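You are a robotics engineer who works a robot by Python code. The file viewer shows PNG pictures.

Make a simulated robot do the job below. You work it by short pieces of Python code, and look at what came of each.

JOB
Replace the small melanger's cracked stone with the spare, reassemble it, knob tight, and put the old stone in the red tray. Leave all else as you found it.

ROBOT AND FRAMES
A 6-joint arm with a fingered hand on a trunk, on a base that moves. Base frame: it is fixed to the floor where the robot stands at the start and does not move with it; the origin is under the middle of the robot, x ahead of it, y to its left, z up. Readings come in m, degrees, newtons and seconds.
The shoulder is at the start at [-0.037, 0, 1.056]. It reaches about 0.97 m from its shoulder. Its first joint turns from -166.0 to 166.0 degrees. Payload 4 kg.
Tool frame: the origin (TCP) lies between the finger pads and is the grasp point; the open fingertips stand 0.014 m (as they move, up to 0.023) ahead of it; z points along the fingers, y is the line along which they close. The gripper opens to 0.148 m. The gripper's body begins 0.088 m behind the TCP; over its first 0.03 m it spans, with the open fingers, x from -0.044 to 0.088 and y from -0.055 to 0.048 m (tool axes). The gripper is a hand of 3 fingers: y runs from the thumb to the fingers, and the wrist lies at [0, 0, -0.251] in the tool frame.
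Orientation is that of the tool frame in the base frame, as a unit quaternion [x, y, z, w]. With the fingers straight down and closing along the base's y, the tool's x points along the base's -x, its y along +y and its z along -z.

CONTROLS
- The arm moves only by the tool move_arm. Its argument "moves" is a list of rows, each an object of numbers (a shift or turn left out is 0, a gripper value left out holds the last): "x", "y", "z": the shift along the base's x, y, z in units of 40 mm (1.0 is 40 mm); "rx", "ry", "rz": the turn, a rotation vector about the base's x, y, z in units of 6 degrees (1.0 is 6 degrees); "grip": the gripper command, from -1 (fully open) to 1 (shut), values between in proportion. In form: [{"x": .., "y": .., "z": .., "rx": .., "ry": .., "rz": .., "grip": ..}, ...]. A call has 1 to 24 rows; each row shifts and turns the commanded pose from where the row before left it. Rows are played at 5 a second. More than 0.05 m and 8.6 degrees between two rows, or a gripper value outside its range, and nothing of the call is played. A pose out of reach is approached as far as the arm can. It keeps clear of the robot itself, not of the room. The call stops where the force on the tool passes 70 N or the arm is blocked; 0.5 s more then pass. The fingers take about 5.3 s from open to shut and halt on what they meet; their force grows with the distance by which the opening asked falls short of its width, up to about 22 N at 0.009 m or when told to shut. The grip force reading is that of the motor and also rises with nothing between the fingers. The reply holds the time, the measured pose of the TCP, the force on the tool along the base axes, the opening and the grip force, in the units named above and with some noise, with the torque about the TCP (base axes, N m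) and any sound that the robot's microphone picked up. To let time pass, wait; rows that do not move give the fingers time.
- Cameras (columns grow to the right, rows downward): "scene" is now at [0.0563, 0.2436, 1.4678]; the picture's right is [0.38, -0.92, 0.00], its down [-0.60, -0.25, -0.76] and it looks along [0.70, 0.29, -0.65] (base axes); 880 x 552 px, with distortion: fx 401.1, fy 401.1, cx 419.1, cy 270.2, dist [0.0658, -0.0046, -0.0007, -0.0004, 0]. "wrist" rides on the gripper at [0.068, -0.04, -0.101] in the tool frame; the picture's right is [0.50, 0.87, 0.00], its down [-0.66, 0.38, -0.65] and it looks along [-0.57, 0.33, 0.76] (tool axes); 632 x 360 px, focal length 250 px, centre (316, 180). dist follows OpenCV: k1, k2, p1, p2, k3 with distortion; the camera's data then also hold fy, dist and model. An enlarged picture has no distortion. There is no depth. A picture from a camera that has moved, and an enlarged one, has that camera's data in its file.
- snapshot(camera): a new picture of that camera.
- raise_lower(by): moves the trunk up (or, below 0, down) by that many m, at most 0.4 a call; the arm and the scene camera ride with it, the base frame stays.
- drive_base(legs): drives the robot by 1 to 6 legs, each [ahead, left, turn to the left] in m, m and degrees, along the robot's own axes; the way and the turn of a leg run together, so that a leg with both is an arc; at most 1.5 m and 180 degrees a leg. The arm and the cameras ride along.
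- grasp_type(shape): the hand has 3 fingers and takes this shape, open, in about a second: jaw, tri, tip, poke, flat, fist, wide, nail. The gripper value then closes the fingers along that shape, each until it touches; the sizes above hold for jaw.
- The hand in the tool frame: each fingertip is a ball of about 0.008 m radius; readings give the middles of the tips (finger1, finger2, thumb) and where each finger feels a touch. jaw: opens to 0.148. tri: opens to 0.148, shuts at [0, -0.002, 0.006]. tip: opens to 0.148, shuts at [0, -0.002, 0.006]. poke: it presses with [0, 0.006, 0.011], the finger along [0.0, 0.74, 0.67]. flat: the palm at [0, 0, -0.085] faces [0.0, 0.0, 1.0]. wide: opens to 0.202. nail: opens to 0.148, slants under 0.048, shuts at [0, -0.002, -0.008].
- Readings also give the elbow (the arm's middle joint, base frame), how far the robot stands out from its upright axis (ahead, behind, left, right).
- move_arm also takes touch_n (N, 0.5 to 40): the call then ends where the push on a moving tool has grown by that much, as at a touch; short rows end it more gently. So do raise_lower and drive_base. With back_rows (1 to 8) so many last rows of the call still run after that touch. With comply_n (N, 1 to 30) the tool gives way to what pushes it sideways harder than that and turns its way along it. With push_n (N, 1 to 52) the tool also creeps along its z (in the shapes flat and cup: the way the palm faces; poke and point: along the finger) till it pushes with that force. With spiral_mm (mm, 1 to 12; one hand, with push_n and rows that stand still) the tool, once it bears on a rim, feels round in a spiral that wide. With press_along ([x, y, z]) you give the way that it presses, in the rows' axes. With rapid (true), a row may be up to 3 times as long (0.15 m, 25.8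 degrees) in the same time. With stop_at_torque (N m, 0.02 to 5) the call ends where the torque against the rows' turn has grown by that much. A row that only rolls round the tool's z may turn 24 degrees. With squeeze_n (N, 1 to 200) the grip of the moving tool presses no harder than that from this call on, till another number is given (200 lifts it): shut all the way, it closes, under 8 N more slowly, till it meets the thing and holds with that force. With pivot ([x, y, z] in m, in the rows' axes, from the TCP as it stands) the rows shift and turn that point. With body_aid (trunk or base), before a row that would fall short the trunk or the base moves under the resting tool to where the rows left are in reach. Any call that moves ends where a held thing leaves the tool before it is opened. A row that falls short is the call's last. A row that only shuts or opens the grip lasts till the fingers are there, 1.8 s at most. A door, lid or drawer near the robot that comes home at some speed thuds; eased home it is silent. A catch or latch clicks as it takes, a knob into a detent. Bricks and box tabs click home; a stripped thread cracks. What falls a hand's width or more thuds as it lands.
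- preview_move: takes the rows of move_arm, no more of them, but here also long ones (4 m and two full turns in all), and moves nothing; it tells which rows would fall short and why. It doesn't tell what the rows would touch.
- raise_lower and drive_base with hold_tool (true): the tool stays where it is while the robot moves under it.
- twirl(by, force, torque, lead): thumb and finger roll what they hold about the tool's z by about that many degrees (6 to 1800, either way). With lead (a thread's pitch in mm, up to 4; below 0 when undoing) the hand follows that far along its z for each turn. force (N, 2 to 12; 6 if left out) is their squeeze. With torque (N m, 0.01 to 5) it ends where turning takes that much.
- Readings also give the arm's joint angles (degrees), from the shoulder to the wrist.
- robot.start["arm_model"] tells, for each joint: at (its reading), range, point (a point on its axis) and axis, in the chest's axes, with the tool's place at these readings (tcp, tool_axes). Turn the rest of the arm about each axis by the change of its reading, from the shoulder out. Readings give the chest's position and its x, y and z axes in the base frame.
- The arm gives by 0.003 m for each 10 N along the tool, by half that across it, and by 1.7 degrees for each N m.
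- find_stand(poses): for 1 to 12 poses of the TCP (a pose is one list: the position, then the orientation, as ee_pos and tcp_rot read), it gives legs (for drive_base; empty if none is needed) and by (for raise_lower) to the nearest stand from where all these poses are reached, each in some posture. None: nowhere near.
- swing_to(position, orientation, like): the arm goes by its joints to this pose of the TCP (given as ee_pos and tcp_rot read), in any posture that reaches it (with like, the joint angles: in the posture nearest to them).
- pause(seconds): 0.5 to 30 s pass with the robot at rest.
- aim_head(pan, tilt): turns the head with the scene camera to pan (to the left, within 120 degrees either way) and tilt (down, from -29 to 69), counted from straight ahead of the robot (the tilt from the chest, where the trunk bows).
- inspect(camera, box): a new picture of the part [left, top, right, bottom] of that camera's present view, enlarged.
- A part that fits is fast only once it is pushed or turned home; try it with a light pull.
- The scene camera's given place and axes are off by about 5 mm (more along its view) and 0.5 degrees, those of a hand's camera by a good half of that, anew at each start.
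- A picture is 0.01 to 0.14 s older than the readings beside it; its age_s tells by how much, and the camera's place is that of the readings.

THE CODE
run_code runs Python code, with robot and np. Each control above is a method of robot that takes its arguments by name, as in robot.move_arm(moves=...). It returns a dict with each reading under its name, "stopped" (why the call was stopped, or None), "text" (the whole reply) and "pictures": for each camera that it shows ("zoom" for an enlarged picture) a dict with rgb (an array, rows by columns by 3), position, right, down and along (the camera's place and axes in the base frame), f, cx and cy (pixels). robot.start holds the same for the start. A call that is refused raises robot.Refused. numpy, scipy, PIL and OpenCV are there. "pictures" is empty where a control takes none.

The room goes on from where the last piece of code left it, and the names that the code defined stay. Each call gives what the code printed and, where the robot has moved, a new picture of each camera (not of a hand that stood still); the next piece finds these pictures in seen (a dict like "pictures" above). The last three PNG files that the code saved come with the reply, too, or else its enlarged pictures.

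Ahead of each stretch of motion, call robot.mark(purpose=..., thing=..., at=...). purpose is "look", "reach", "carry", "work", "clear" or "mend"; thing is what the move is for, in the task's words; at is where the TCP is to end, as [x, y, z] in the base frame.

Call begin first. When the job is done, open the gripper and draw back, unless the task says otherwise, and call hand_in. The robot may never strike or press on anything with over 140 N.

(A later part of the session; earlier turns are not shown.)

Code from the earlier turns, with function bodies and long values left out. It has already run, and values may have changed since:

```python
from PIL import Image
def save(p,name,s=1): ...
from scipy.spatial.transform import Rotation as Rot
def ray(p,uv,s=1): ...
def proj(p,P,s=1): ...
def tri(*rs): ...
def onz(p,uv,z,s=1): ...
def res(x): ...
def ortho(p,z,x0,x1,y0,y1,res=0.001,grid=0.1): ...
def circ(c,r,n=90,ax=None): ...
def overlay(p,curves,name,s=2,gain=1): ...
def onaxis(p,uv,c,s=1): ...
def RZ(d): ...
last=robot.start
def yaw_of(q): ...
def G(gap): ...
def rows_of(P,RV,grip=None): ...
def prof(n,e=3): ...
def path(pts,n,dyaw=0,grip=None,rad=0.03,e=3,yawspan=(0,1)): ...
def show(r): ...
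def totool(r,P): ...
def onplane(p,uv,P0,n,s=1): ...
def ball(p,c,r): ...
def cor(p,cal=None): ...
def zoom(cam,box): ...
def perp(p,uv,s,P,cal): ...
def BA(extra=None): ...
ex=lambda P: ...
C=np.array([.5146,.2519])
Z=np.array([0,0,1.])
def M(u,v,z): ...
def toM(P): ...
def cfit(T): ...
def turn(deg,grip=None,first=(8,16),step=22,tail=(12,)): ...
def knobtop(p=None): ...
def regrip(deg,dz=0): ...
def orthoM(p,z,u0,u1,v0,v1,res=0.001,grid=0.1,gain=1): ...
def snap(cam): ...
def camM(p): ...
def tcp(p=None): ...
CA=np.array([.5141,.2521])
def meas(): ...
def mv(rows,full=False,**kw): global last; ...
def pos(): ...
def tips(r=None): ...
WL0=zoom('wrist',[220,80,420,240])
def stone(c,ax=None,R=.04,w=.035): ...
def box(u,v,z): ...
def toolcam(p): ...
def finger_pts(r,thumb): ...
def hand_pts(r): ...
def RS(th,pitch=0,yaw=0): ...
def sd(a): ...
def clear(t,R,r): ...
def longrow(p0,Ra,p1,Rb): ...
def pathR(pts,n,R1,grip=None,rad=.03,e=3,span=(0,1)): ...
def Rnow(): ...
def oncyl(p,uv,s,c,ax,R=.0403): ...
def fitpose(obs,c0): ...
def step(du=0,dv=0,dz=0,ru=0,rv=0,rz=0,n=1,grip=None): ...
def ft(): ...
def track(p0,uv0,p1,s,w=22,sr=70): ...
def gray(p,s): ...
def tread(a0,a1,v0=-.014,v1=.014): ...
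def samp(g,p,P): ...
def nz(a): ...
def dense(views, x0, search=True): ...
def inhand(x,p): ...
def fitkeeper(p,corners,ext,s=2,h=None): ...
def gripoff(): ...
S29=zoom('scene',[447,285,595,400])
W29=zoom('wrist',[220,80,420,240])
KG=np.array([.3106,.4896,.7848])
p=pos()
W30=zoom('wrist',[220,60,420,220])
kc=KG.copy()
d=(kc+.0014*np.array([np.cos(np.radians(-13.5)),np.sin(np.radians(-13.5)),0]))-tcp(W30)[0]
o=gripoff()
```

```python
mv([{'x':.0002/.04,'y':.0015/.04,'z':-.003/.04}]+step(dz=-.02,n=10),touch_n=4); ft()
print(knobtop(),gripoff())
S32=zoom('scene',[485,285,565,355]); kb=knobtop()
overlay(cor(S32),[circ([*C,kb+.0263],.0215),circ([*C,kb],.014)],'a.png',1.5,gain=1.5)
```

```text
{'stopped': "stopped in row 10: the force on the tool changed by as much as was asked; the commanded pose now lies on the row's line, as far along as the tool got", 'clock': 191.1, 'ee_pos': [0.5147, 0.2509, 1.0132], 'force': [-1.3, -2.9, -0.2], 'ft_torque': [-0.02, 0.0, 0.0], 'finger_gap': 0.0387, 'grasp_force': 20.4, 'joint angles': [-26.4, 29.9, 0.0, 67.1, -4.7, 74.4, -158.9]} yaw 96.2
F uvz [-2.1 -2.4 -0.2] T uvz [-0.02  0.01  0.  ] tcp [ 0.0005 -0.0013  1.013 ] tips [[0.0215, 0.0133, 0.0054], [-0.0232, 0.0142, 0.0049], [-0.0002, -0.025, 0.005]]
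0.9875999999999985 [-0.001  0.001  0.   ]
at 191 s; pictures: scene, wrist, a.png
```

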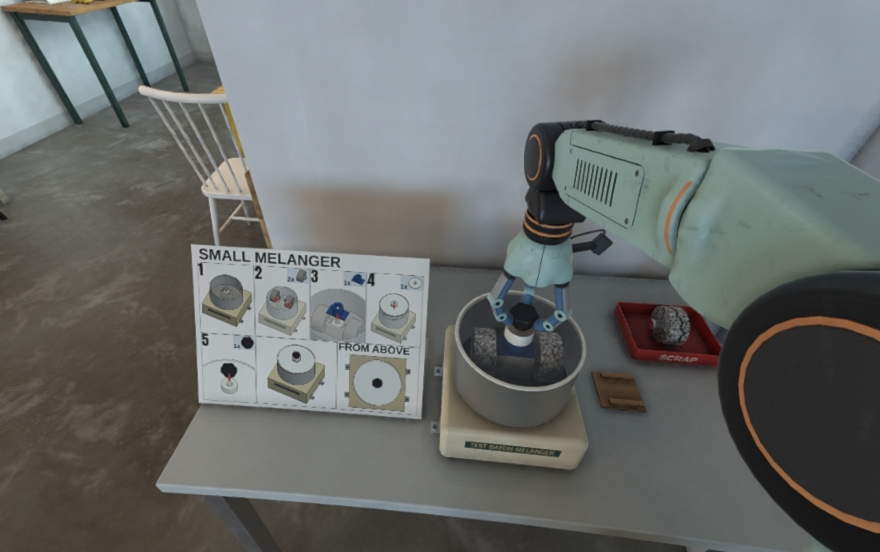

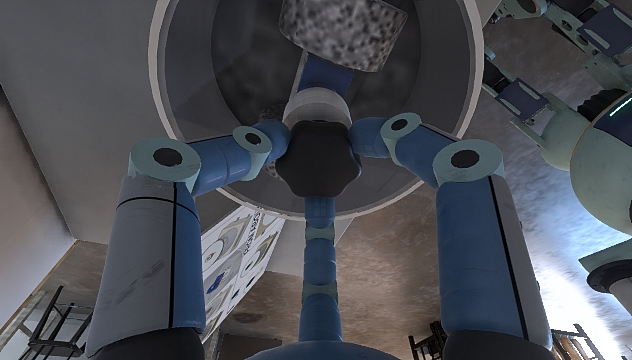

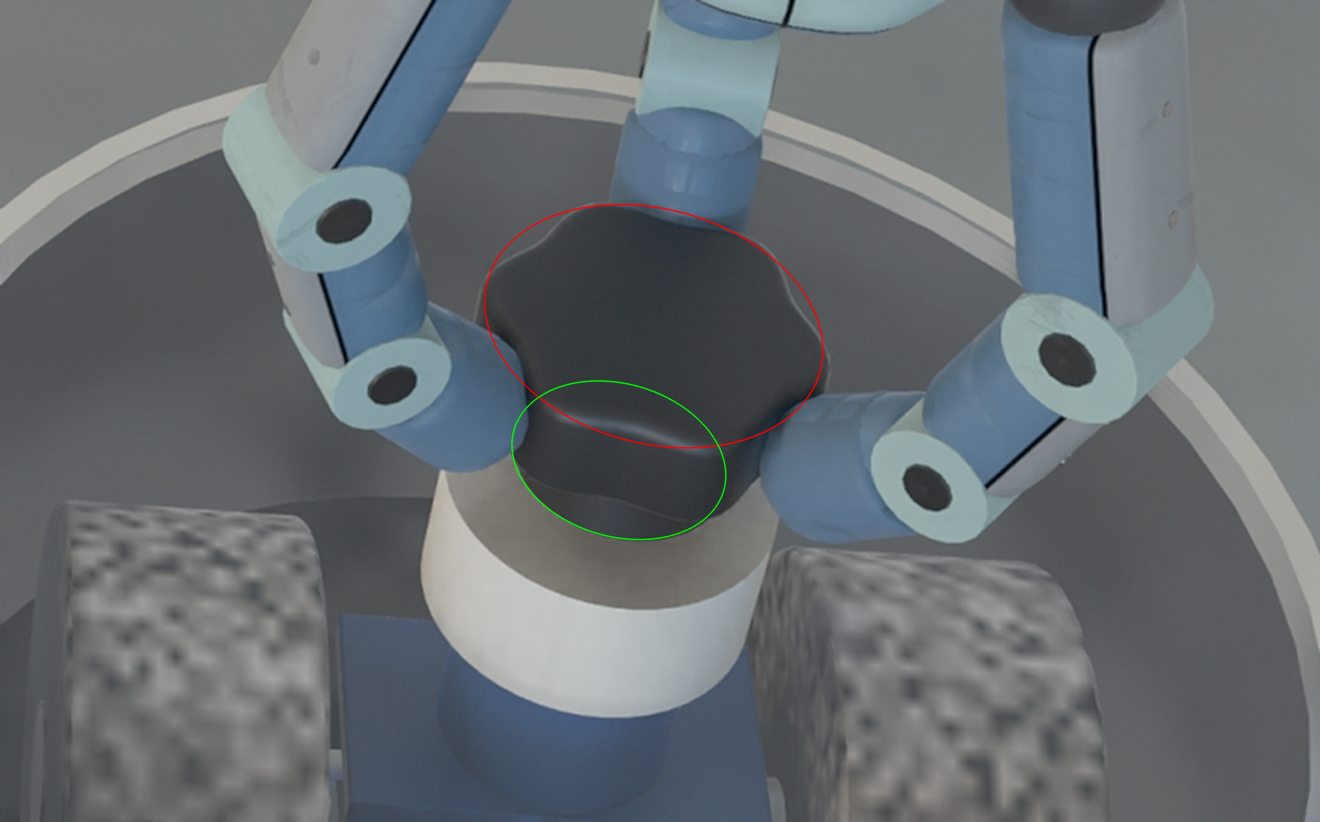

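```python
robot.mark(purpose='work',thing='knob',at=[*CA.tolist(),1.0075])
rows=turn(-300); rows[0].update(x=-.0004/.04,y=-.0001/.04)
mv(rows,push_n=3,stop_at_torque=.4); ft(); tot=300
print(knobtop(),gripoff())
save(zoom('scene',[485,285,565,355]),'a.png',1.2)
```

```text
{'stopped': None, 'clock': 194.6, 'ee_pos': [0.5146, 0.2519, 1.0114], 'force': [2.1, -1.2, 1.6], 'ft_torque': [0.01, -0.1, 0.03], 'finger_gap': 0.0381, 'grasp_force': 20.2, 'joint angles': [-26.4, 29.5, 0.0, 68.0, -4.7, 73.2, 141.4]} yaw 156.0
F uvz [ 1.7 -1.8  1.6] T uvz [-0.02 -0.1   0.03] tcp [ 0.0006 -0.0001  1.0116] tips [[0.021, 0.0122, 0.0047], [-0.0227, 0.0133, 0.005], [-0.0002, -0.025, 0.005]]
0.9844999999999988 [-0.0011  0.0003  0.    ]
at 195 s; pictures: scene, wrist, a.png
```

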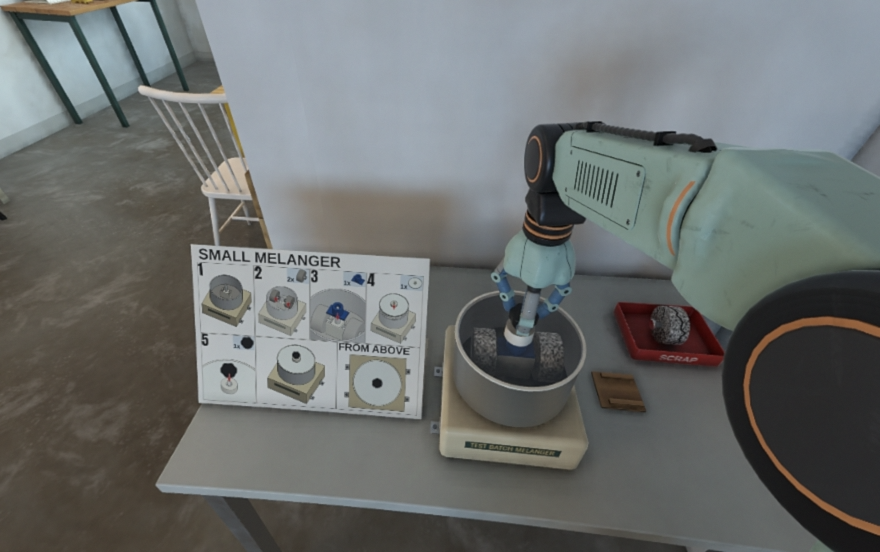

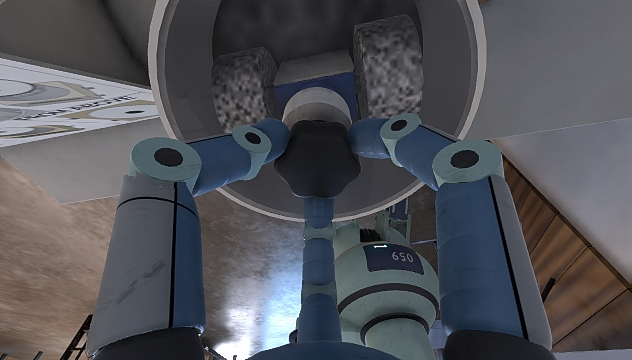

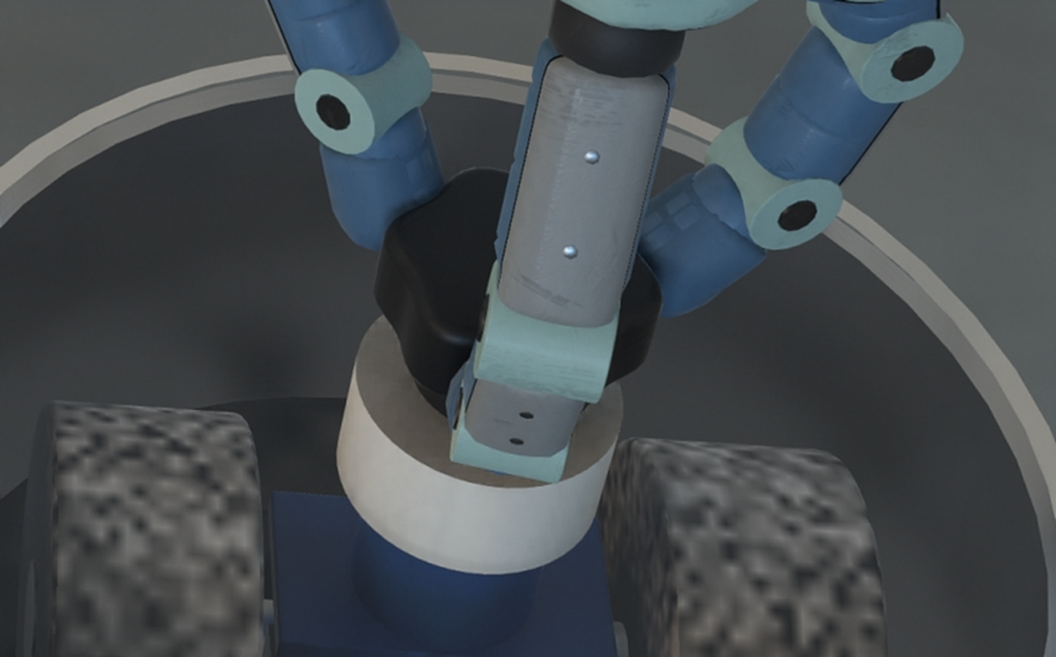

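```python
prev=.9876
for k in range(3):
    dz=(prev-.001+.0245)-(meas()[2]-.0008)
    regrip(300,float(np.clip(dz,-.001,.002))); kb=knobtop(); print('after',tot,'bottom',kb,gripoff())
    if last['stopped'] or prev-kb<.0004: print('no advance'); break
    prev=kb
    mv(turn(-300),push_n=2,stop_at_torque=.4); ft(); tot+=300
    if last['stopped']: break
save(zoom('scene',[485,285,565,355]),'a.png',1.2)
```

```text
{'stopped': None, 'clock': 200.5, 'ee_pos': [0.5147, 0.2521, 1.0109], 'force': [-1.0, -0.5, -0.7], 'ft_torque': [0.0, 0.02, 0.03], 'finger_gap': 0.0394, 'grasp_force': 19.3, 'joint angles': [-26.5, 29.9, 0.0, 67.5, -4.7, 73.9, -158.8]} yaw 96.3
after 300 bottom 0.9864999999999986 [-0.001   0.0009  0.    ]
{'stopped': None, 'clock': 203.9, 'ee_pos': [0.5144, 0.2517, 1.0079], 'force': [-2.9, -0.2, 1.3], 'ft_torque': [0.02, 0.0, 0.05], 'finger_gap': 0.039, 'grasp_force': 19.8, 'joint angles': [-26.5, 29.8, 0.0, 68.0, -4.9, 73.2, 141.5]} yaw 156.1
F uvz [-2.8  0.7  1.3] T uvz [ 0.02 -0.01  0.05] tcp [-0.0002 -0.      1.0084] tips [[0.0223, 0.0121, 0.0048], [-0.0247, 0.0136, 0.0051], [-0.0002, -0.025, 0.005]]
{'stopped': None, 'clock': 209.4, 'ee_pos': [0.5141, 0.2522, 1.0083], 'force': [2.1, 1.0, -0.1], 'ft_torque': [-0.01, 0.0, 0.01], 'finger_gap': 0.0381, 'grasp_force': 13.7, 'joint angles': [-26.4, 29.8, 0.0, 67.8, -4.6, 73.5, -158.9]} yaw 96.3
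after 600 bottom 0.9856999999999987 [-0.0012 -0.0002  0.    ]
{'stopped': None, 'clock': 212.9, 'ee_pos': [0.5145, 0.2541, 1.0079], 'force': [-0.6, 3.1, 0.0], 'ft_torque': [-0.01, -0.03, 0.01], 'finger_gap': 0.0381, 'grasp_force': 20.0, 'joint angles': [-26.5, 29.7, 0.0, 68.3, -4.6, 73.0, 141.3]} yaw 156.2
F uvz [0.3 3.1 0. ] T uvz [-0.02 -0.03  0.01] tcp [0.0004 0.0019 1.0076] tips [[0.0214, 0.0128, 0.0051], [-0.0233, 0.013, 0.0053], [-0.0002, -0.025, 0.005]]
{'stopped': None, 'clock': 218.7, 'ee_pos': [0.5158, 0.2497, 1.0093], 'force': [1.7, -0.7, 0.3], 'ft_torque': [0.0, -0.06, -0.01], 'finger_gap': 0.038, 'grasp_force': 19.7, 'joint angles': [-26.5, 29.8, 0.0, 67.9, -4.9, 73.5, -158.7]} yaw 96.2
after 900 bottom 0.9843999999999988 [-0.0013  0.0003  0.    ]
{'stopped': None, 'clock': 222.2, 'ee_pos': [0.5153, 0.2534, 1.0079], 'force': [2.1, 3.9, 2.5], 'ft_torque': [0.04, 0.02, 0.05], 'finger_gap': 0.038, 'grasp_force': 20.0, 'joint angles': [-26.5, 29.7, 0.0, 68.2, -4.8, 72.8, 141.4]} yaw 156.1
F uvz [3.2 3.1 2.5] T uvz [0.04 0.01 0.05] tcp [0.0021 0.0009 1.0083] tips [[0.0206, 0.0138, 0.0045], [-0.0242, 0.0132, 0.0054], [-0.0004, -0.024, 0.0045]]
at 222 s; pictures: scene, wrist, a.png
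```

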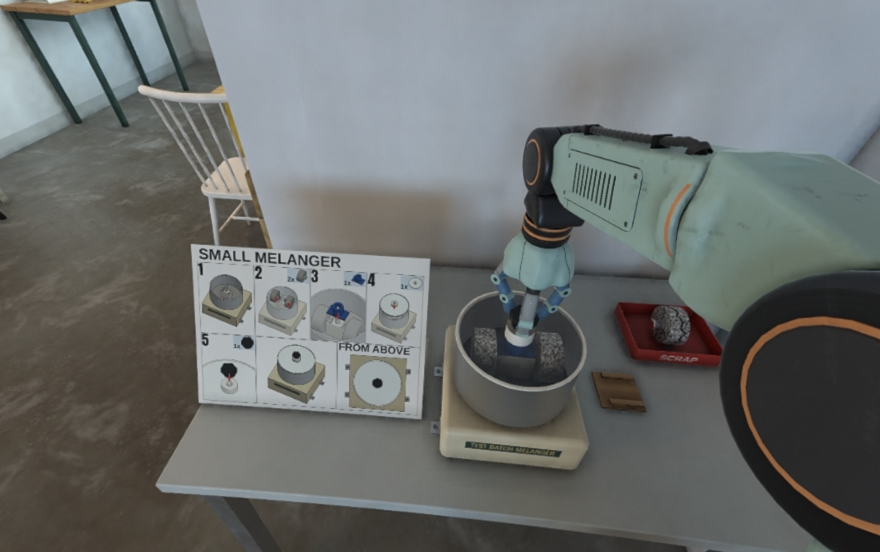

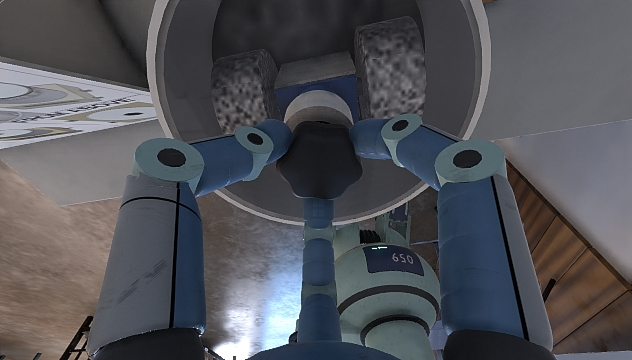

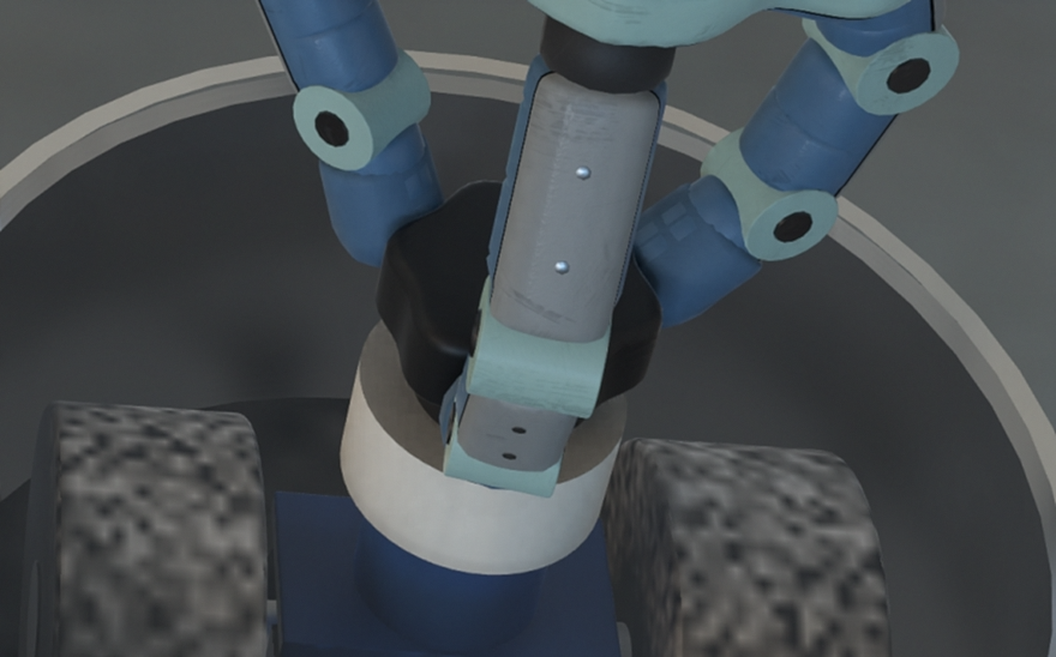

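```python
regrip(300,0); kb=knobtop(); print(kb,gripoff())
y0=last['joint angles'][6]
rows=[{'rz':-a/6} for a in [8,16,22,22,22,22,18,14]+[10]*16]
mv(rows,push_n=2,stop_at_torque=.45,squeeze_n=22,full=True); ft()
print('turned',last['joint angles'][6]-y0,knobtop())
save(zoom('scene',[485,285,565,355]),'a.png',1.2); save(zoom('wrist',[220,60,420,220]),'b.png',1.5)
```

```text
{'stopped': None, 'clock': 228.2, 'ee_pos': [0.5137, 0.2505, 1.006], 'force': [-0.7, 0.2, 0.2], 'ft_torque': [0.03, 0.03, 0.01], 'finger_gap': 0.036, 'grasp_force': 20.1, 'joint angles': [-26.3, 29.7, 0.0, 68.6, -4.6, 72.7, -159.0]} yaw 96.3
0.9834999999999989 [-0.0012  0.0001  0.    ]
clock: 233.3
ee_pos: [0.5145, 0.252, 1.0045]
tcp_rot: [0.972, -0.236, 0.0, 0.0]
force: [0.0, -0.4, 2.3]
ft_torque: [0.03, 0.03, 0.23]
finger_gap: 0.0368
grasp_force: 22.2
shape: jaw
fingertips: [[0.0224, 0.0115, 0.0049], [-0.0224, 0.0136, 0.0061], [0.0003, -0.0249, 0.0051]]
touch: [[0.0191, 0.0085, 0.0048], [-0.0193, 0.0105, 0.0045], [-0.0006, -0.021, 0.0052]]
joint angles: [-26.4, 29.7, 0.0, 68.8, -4.7, 72.5, 144.9]
elbow: [0.2094, 0.0941, 1.3211]
joints allow a turn about the tool's z of: [20.0, -310.0]
trunk travel left (down, up): [-0.208, 0.109]
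robot x, y, heading: [-0.0001, 0.0017, 0.3]
stands out: [0.622, 0.307, 0.366, 0.26]
chest position: [-0.0661, -0.0011, 1.0608]
chest axes: [[0.9845, 0.0, -0.1756], [0.0, 1.0, 0.0001], [0.1756, 0.0, 0.9845]]
head pan, tilt: [22.6, 40.6]
F uvz [-0.1 -0.4  2.3] T uvz [0.04 0.02 0.23] tcp [ 0.0004 -0.0001  1.0044] tips [[0.0224, 0.0115, 0.0049], [-0.0224, 0.0136, 0.0061], [0.0003, -0.0249, 0.0051]]
turned 303.9 0.9812999999999992
at 233 s; pictures: scene, wrist, a.png, b.png
```

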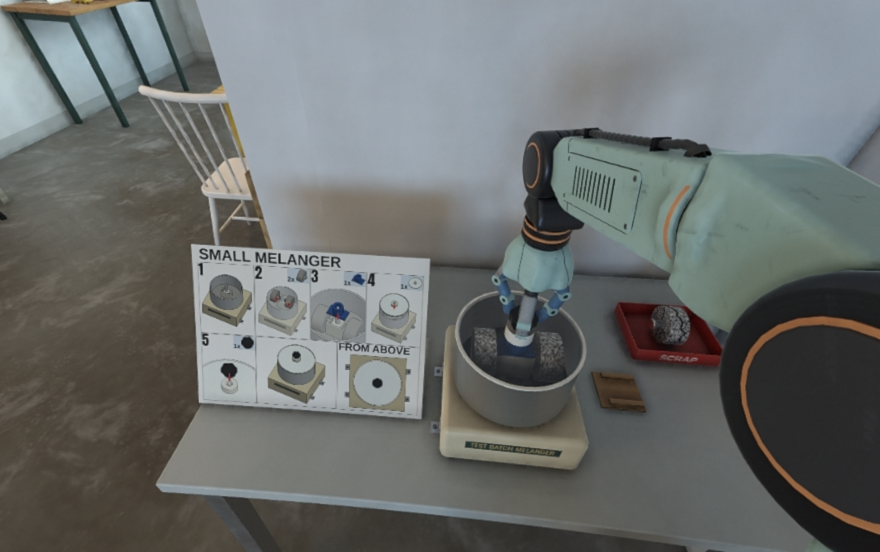

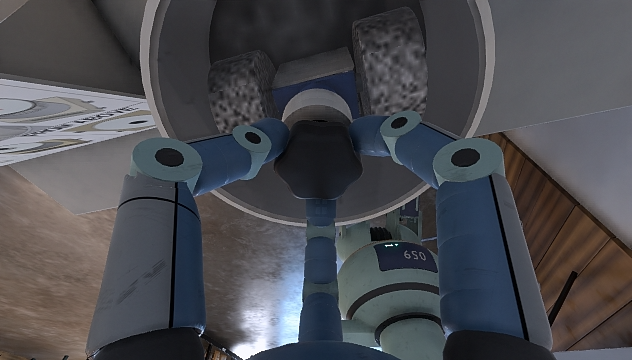

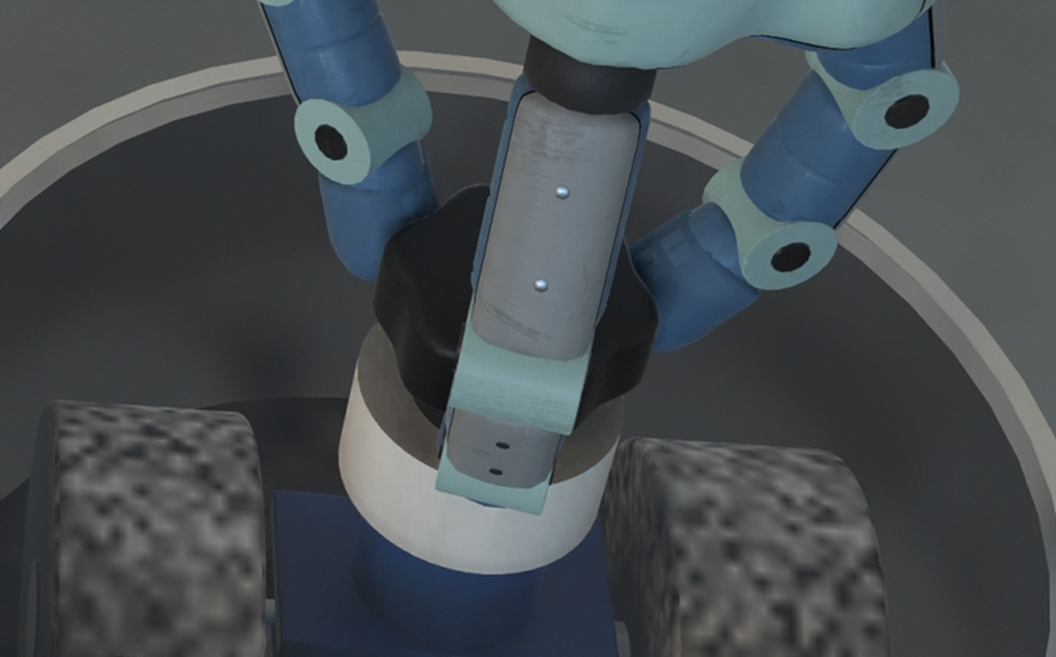

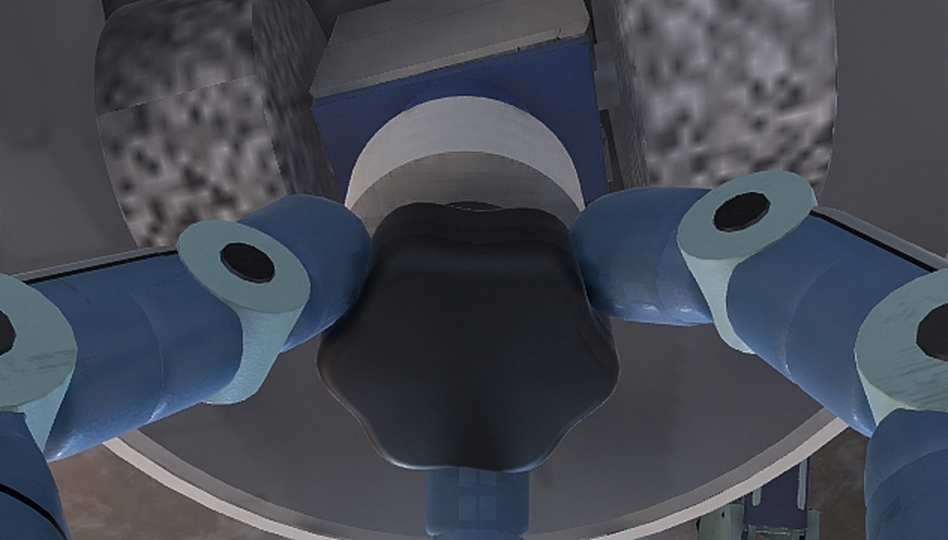

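```python
Wa=zoom('wrist',[220,60,420,220]); y0=last['joint angles'][6]
mv([{'rz':-3/6}]*6,stop_at_torque=.65); ft(); print('turned',last['joint angles'][6]-y0)
Wb=zoom('wrist',[220,60,420,220]); save(Wb,'b.png',1.5); save(zoom('scene',[485,285,565,355]),'a.png',1.2)
im=[orthoM(p,1.008,-.035,.035,-.035,.035,res=.00012,grid=.01,gain=1.8) for p in (Wa,Wb)]
Image.fromarray(np.hstack([np.array(i) for i in im])).save('c.png')
```

```text
{'stopped': None, 'clock': 234.8, 'ee_pos': [0.5144, 0.2521, 1.0046], 'force': [-3.4, 1.2, -0.6], 'ft_torque': [0.04, 0.02, 0.46], 'finger_gap': 0.037, 'grasp_force': 22.3, 'joint angles': [-26.5, 29.8, 0.0, 68.7, -4.8, 72.5, 162.4]} yaw 135.2
F uvz [-2.9  2.2 -0.6] T uvz [0.04 0.01 0.46] tcp [0.     0.0004 1.0042] tips [[0.0223, 0.0114, 0.0048], [-0.0224, 0.0136, 0.0061], [0.0003, -0.0249, 0.0051]]
turned 17.5
at 235 s; pictures: scene, wrist, b.png, a.png, c.png
```

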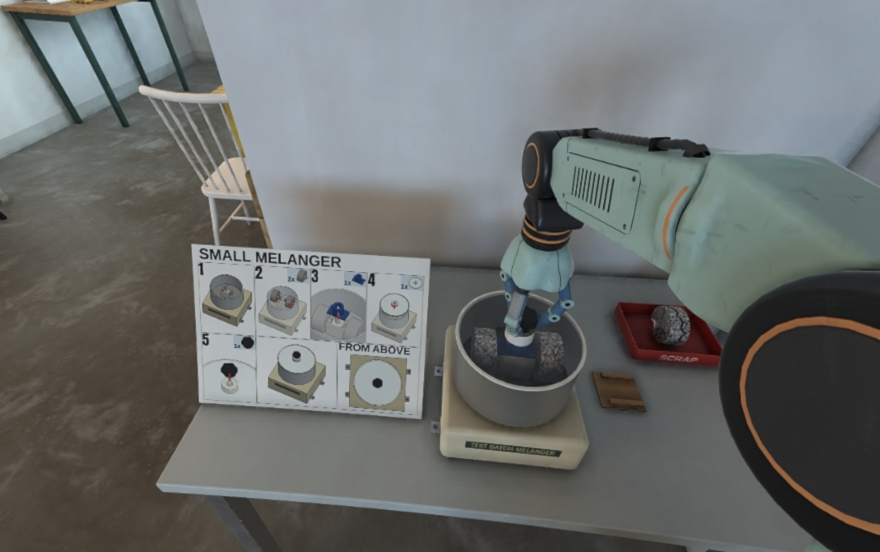

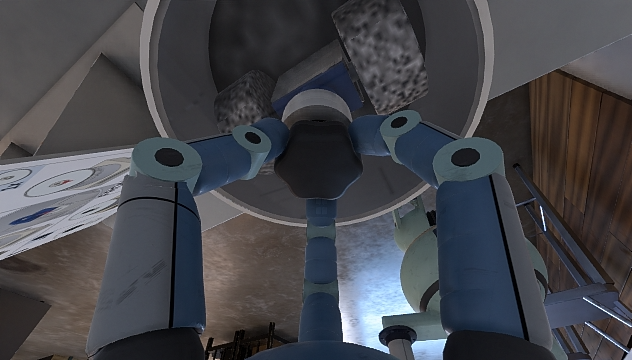

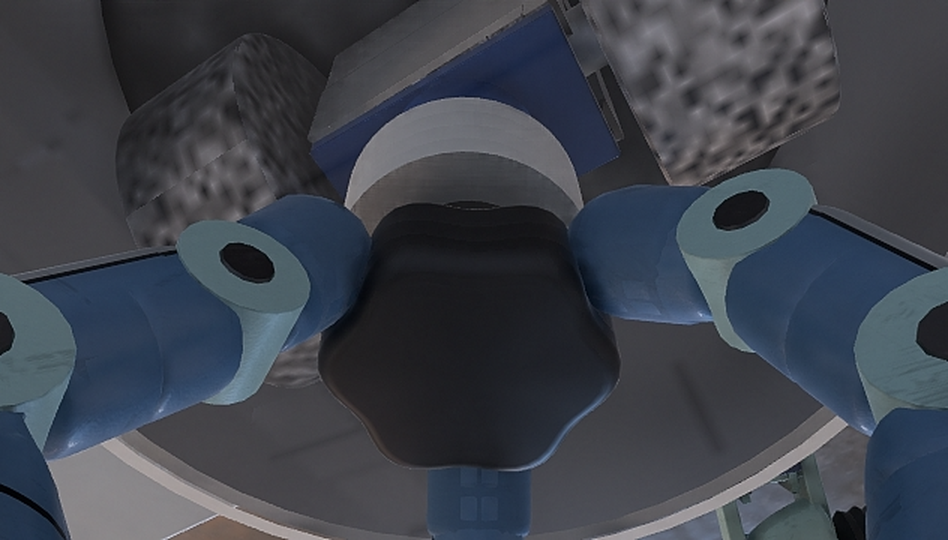

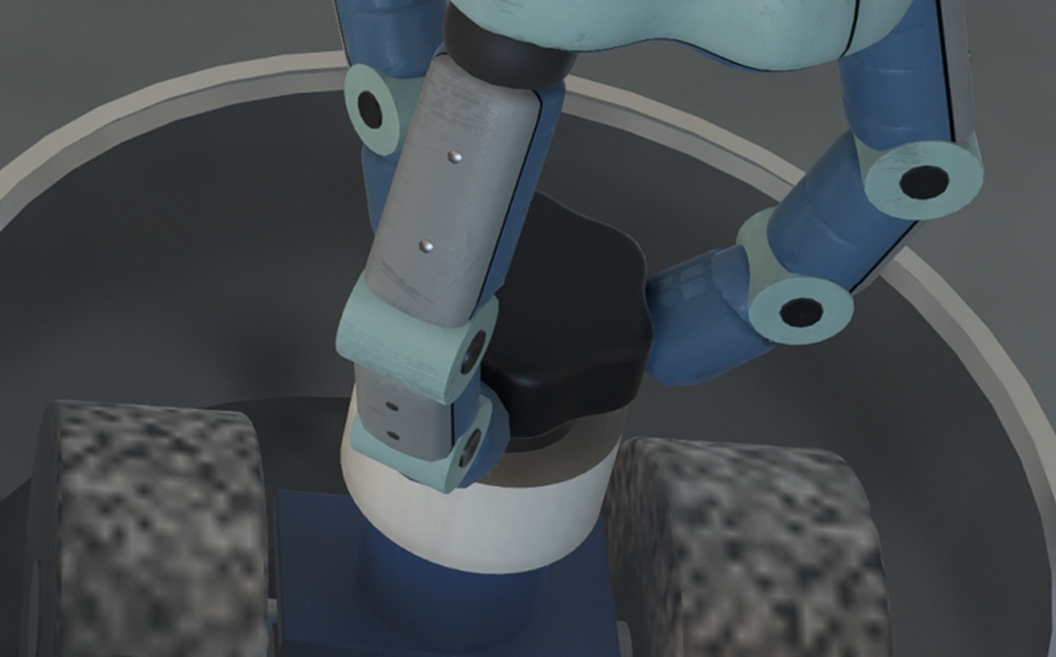

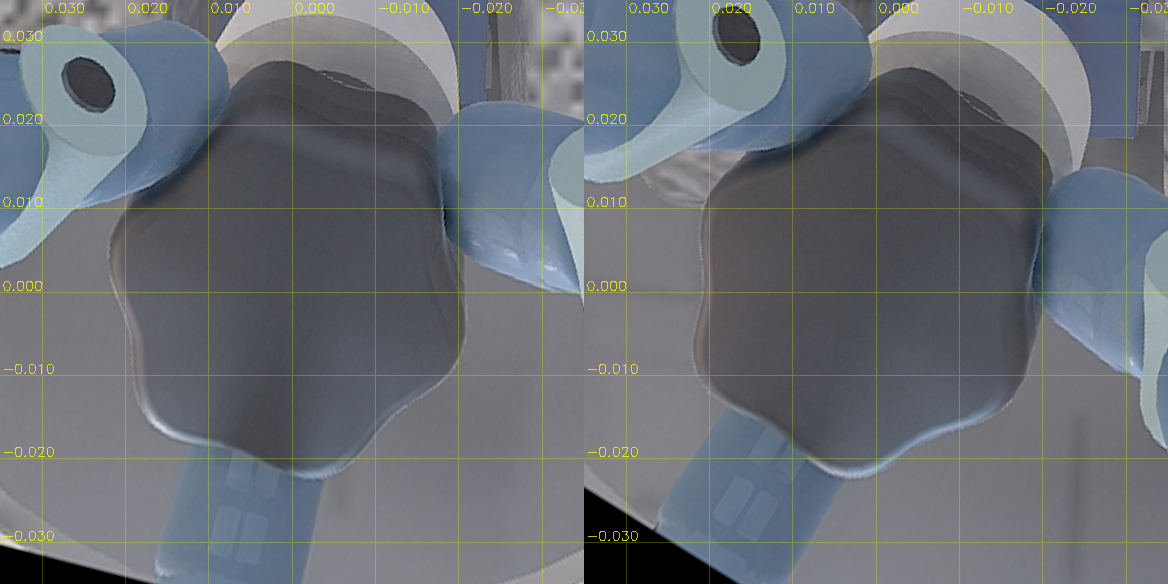

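```python
mv([{'grip':G(.055)},{'rz':8/6,'z':.0015/.04},{'rz':19/6},{'rz':20/6},{'rz':13/6},{'grip':1}]); ft(); y0=last['joint angles'][6]
Wa=zoom('wrist',[220,60,420,220]); print(knobtop())
mv([{'rz':-3/6}]*6+[{'rz':-2/6}]*8,stop_at_torque=.75,full=True); ft(); print('turned',last['joint angles'][6]-y0)
Wb=zoom('wrist',[220,60,420,220]); save(zoom('scene',[485,285,565,355]),'a.png',1.2)
im=[orthoM(p,1.008,-.035,.035,-.035,.035,res=.00012,grid=.01,gain=1.8) for p in (Wa,Wb)]
Image.fromarray(np.hstack([np.array(i) for i in im])).save('c.png')
```

```text
{'stopped': None, 'clock': 238.3, 'ee_pos': [0.5137, 0.2528, 1.0059], 'force': [-0.3, 0.4, 0.0], 'ft_torque': [0.02, 0.02, 0.0], 'finger_gap': 0.0382, 'grasp_force': 22.0, 'joint angles': [-26.5, 29.6, 0.0, 68.8, -4.9, 72.3, 103.2]} yaw -165.6
F uvz [-0.2  0.5  0. ] T uvz [0.03 0.01 0.  ] tcp [-0.0001  0.0011  1.0056] tips [[0.0238, 0.0138, 0.0049], [-0.0219, 0.0123, 0.005], [0.0003, -0.0249, 0.0051]]
0.982399999999999
clock: 244.0
ee_pos: [0.5125, 0.2519, 1.0052]
tcp_rot: [0.992, -0.129, -0.002, 0.0]
force: [-0.7, -1.5, -0.4]
ft_torque: [0.04, -0.05, 0.6]
finger_gap: 0.0378
grasp_force: 22.4
shape: jaw
fingertips: [[0.0203, 0.0128, 0.0054], [-0.0201, 0.0135, 0.0057], [0.0002, -0.0259, 0.0057]]
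touch: [[0.0182, 0.0094, 0.0041], [-0.0168, 0.0103, 0.005], [-0.0001, -0.0224, 0.0061]]
joint angles: [-26.3, 29.6, 0.0, 68.9, -4.6, 72.7, 132.2]
elbow: [0.2102, 0.0977, 1.3232]
joints allow a turn about the tool's z of: [40.0, -300.0]
trunk travel left (down, up): [-0.208, 0.109]
robot x, y, heading: [-0.0001, 0.0017, 0.3]
stands out: [0.617, 0.307, 0.366, 0.26]
chest position: [-0.0659, -0.0011, 1.0608]
chest axes: [[0.9844, -0.0001, -0.1757], [0.0001, 1.0, 0.0001], [0.1757, -0.0001, 0.9844]]
head pan, tilt: [22.6, 40.6]
stopped in row 14: the torque grew by the amount asked; the commanded pose is now the measured one
F uvz [-1.1 -1.2 -0.4] T uvz [ 0.02 -0.06  0.6 ] tcp [-0.0019 -0.0002  1.0046] tips [[0.0203, 0.0128, 0.0054], [-0.0201, 0.0135, 0.0057], [0.0002, -0.0259, 0.0057]]
turned 28.999999999999986
at 244 s; pictures: scene, wrist, a.png, c.png
```

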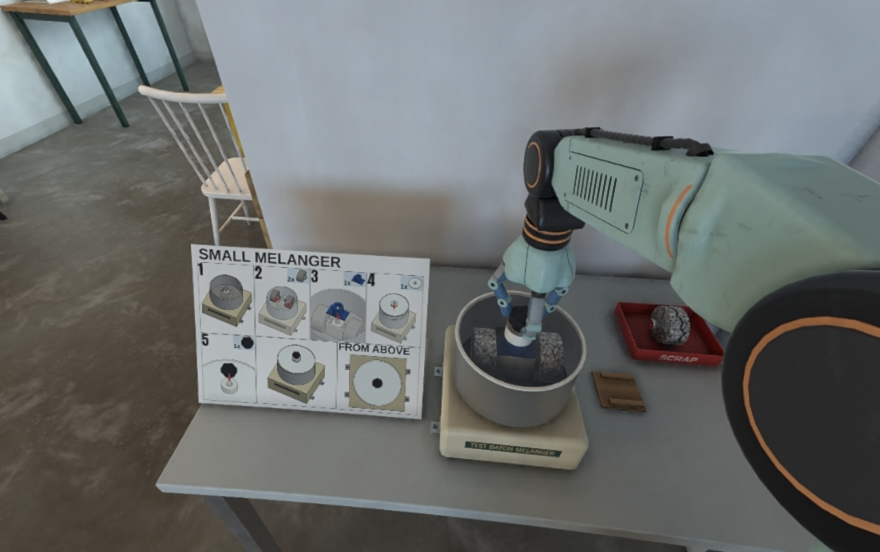

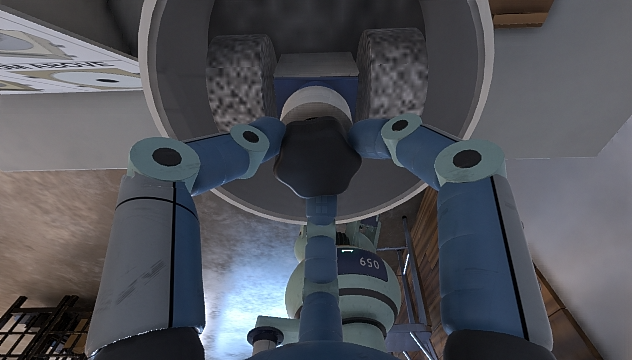

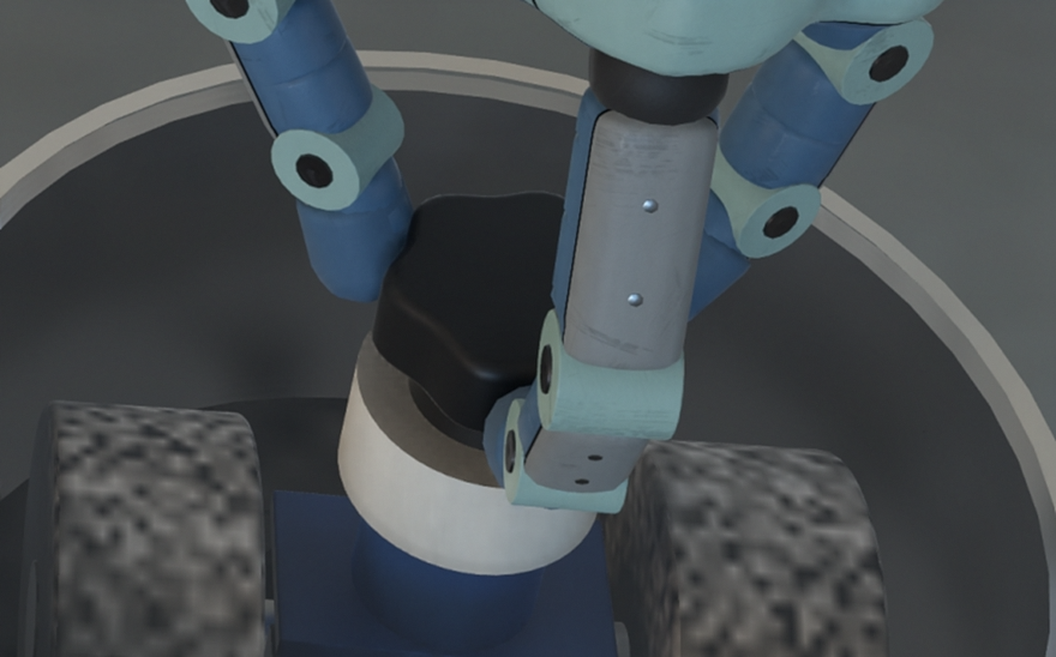

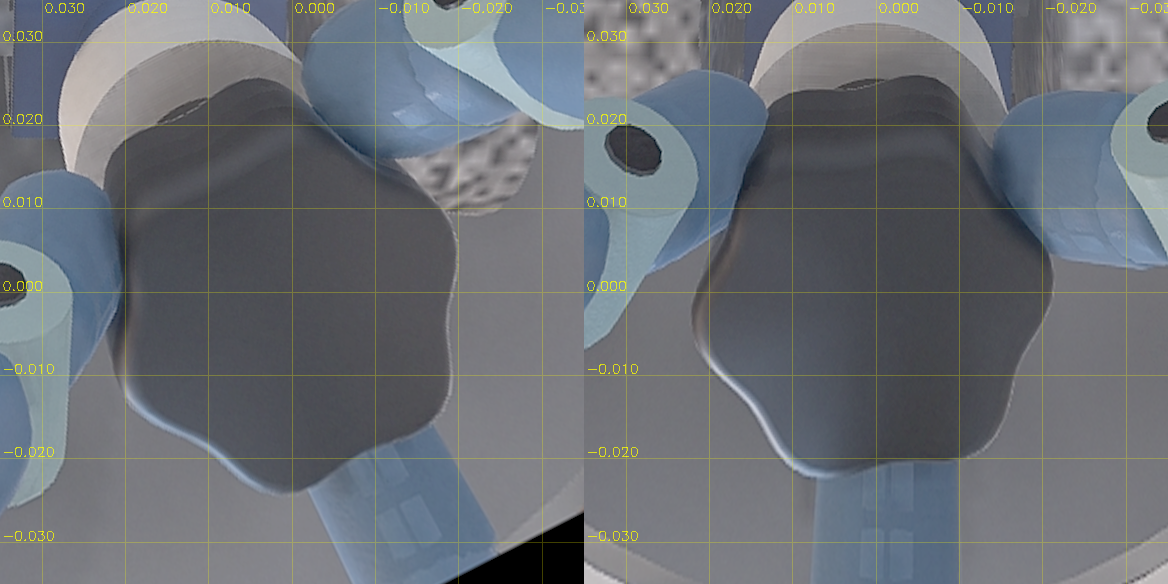

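```python
END=np.array([.40,.17,1.12])
robot.mark(purpose='clear',thing='knob',at=END.tolist())
mv([{'grip':G(.06)}])
St=zoom('scene',[580,285,740,420])
p=pos()
mv(path([p,p+[0,0,.085],END],14,0,-1,rad=.04))
print(knobtop())
save(zoom('scene',[447,285,595,400]),'a.png',1.5); save(St,'b.png',1.2)
```

```text
{'stopped': None, 'clock': 245.1, 'ee_pos': [0.5127, 0.2521, 1.0053], 'force': [0.3, -0.4, -0.1], 'ft_torque': [0.0, -0.03, -0.04], 'finger_gap': 0.0605, 'grasp_force': 0.0, 'joint angles': [-26.4, 29.7, 0.0, 68.7, -4.7, 72.8, 133.3]} yaw 164.0
{'stopped': None, 'clock': 248.5, 'ee_pos': [0.4001, 0.1703, 1.1216], 'force': [0.7, 0.3, 0.2], 'ft_torque': [0.02, -0.04, -0.02], 'finger_gap': 0.1467, 'grasp_force': 0.0, 'joint angles': [-24.4, 4.2, 0.0, 89.3, -4.3, 77.5, 130.8]} yaw 164.0
0.982399999999999
at 249 s; pictures: scene, wrist, a.png, b.png
```

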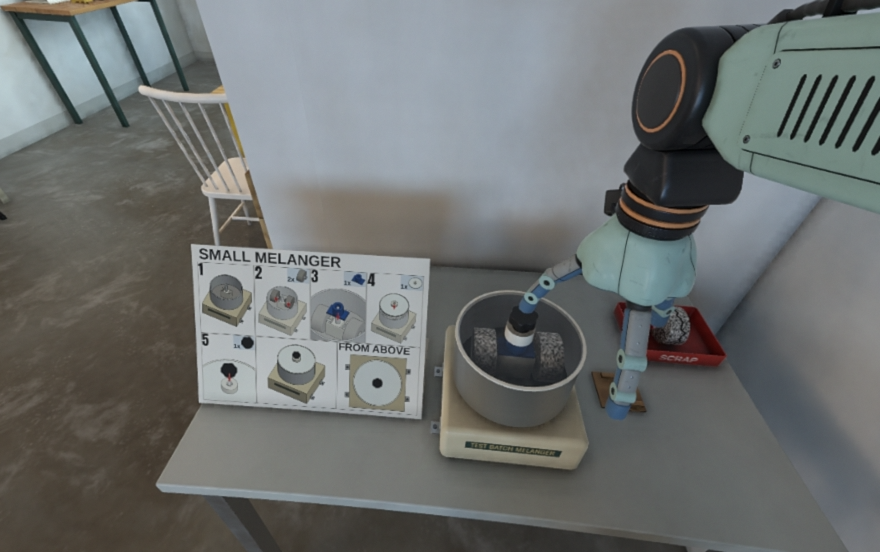

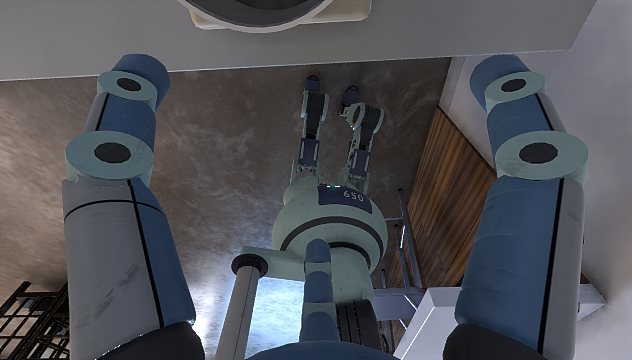

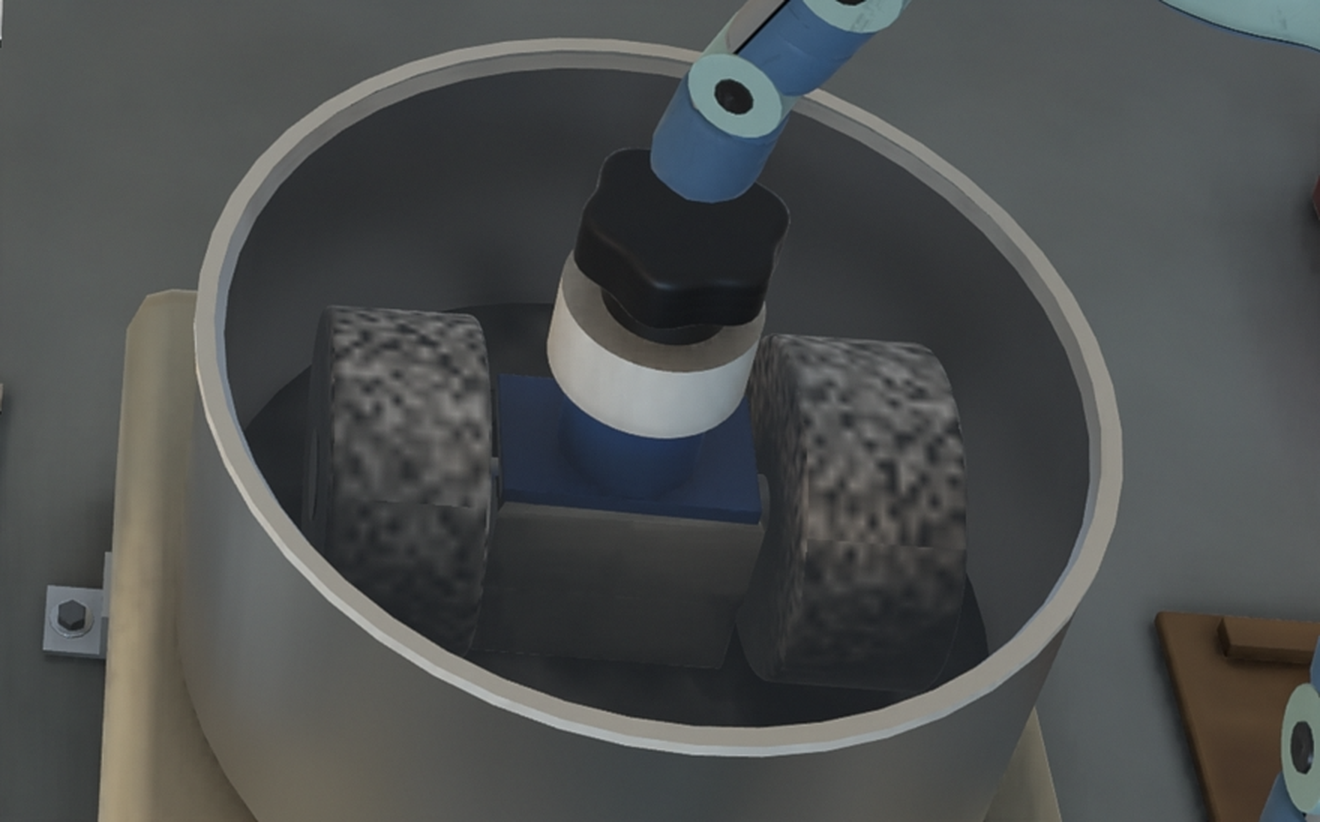

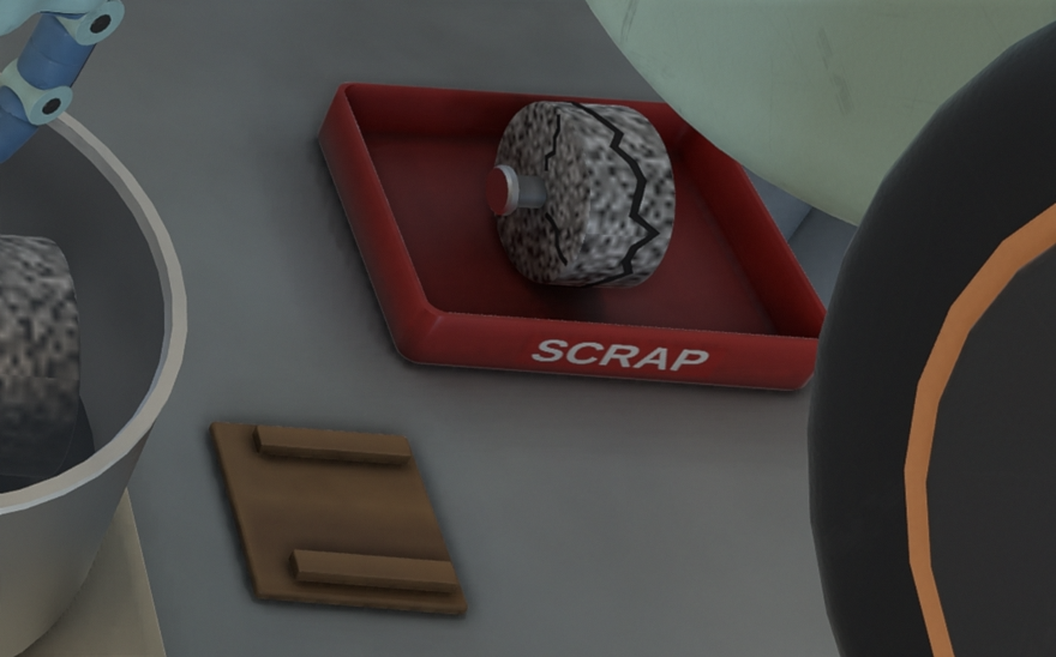

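Request:
hand_in()

```text
Handed in.
```

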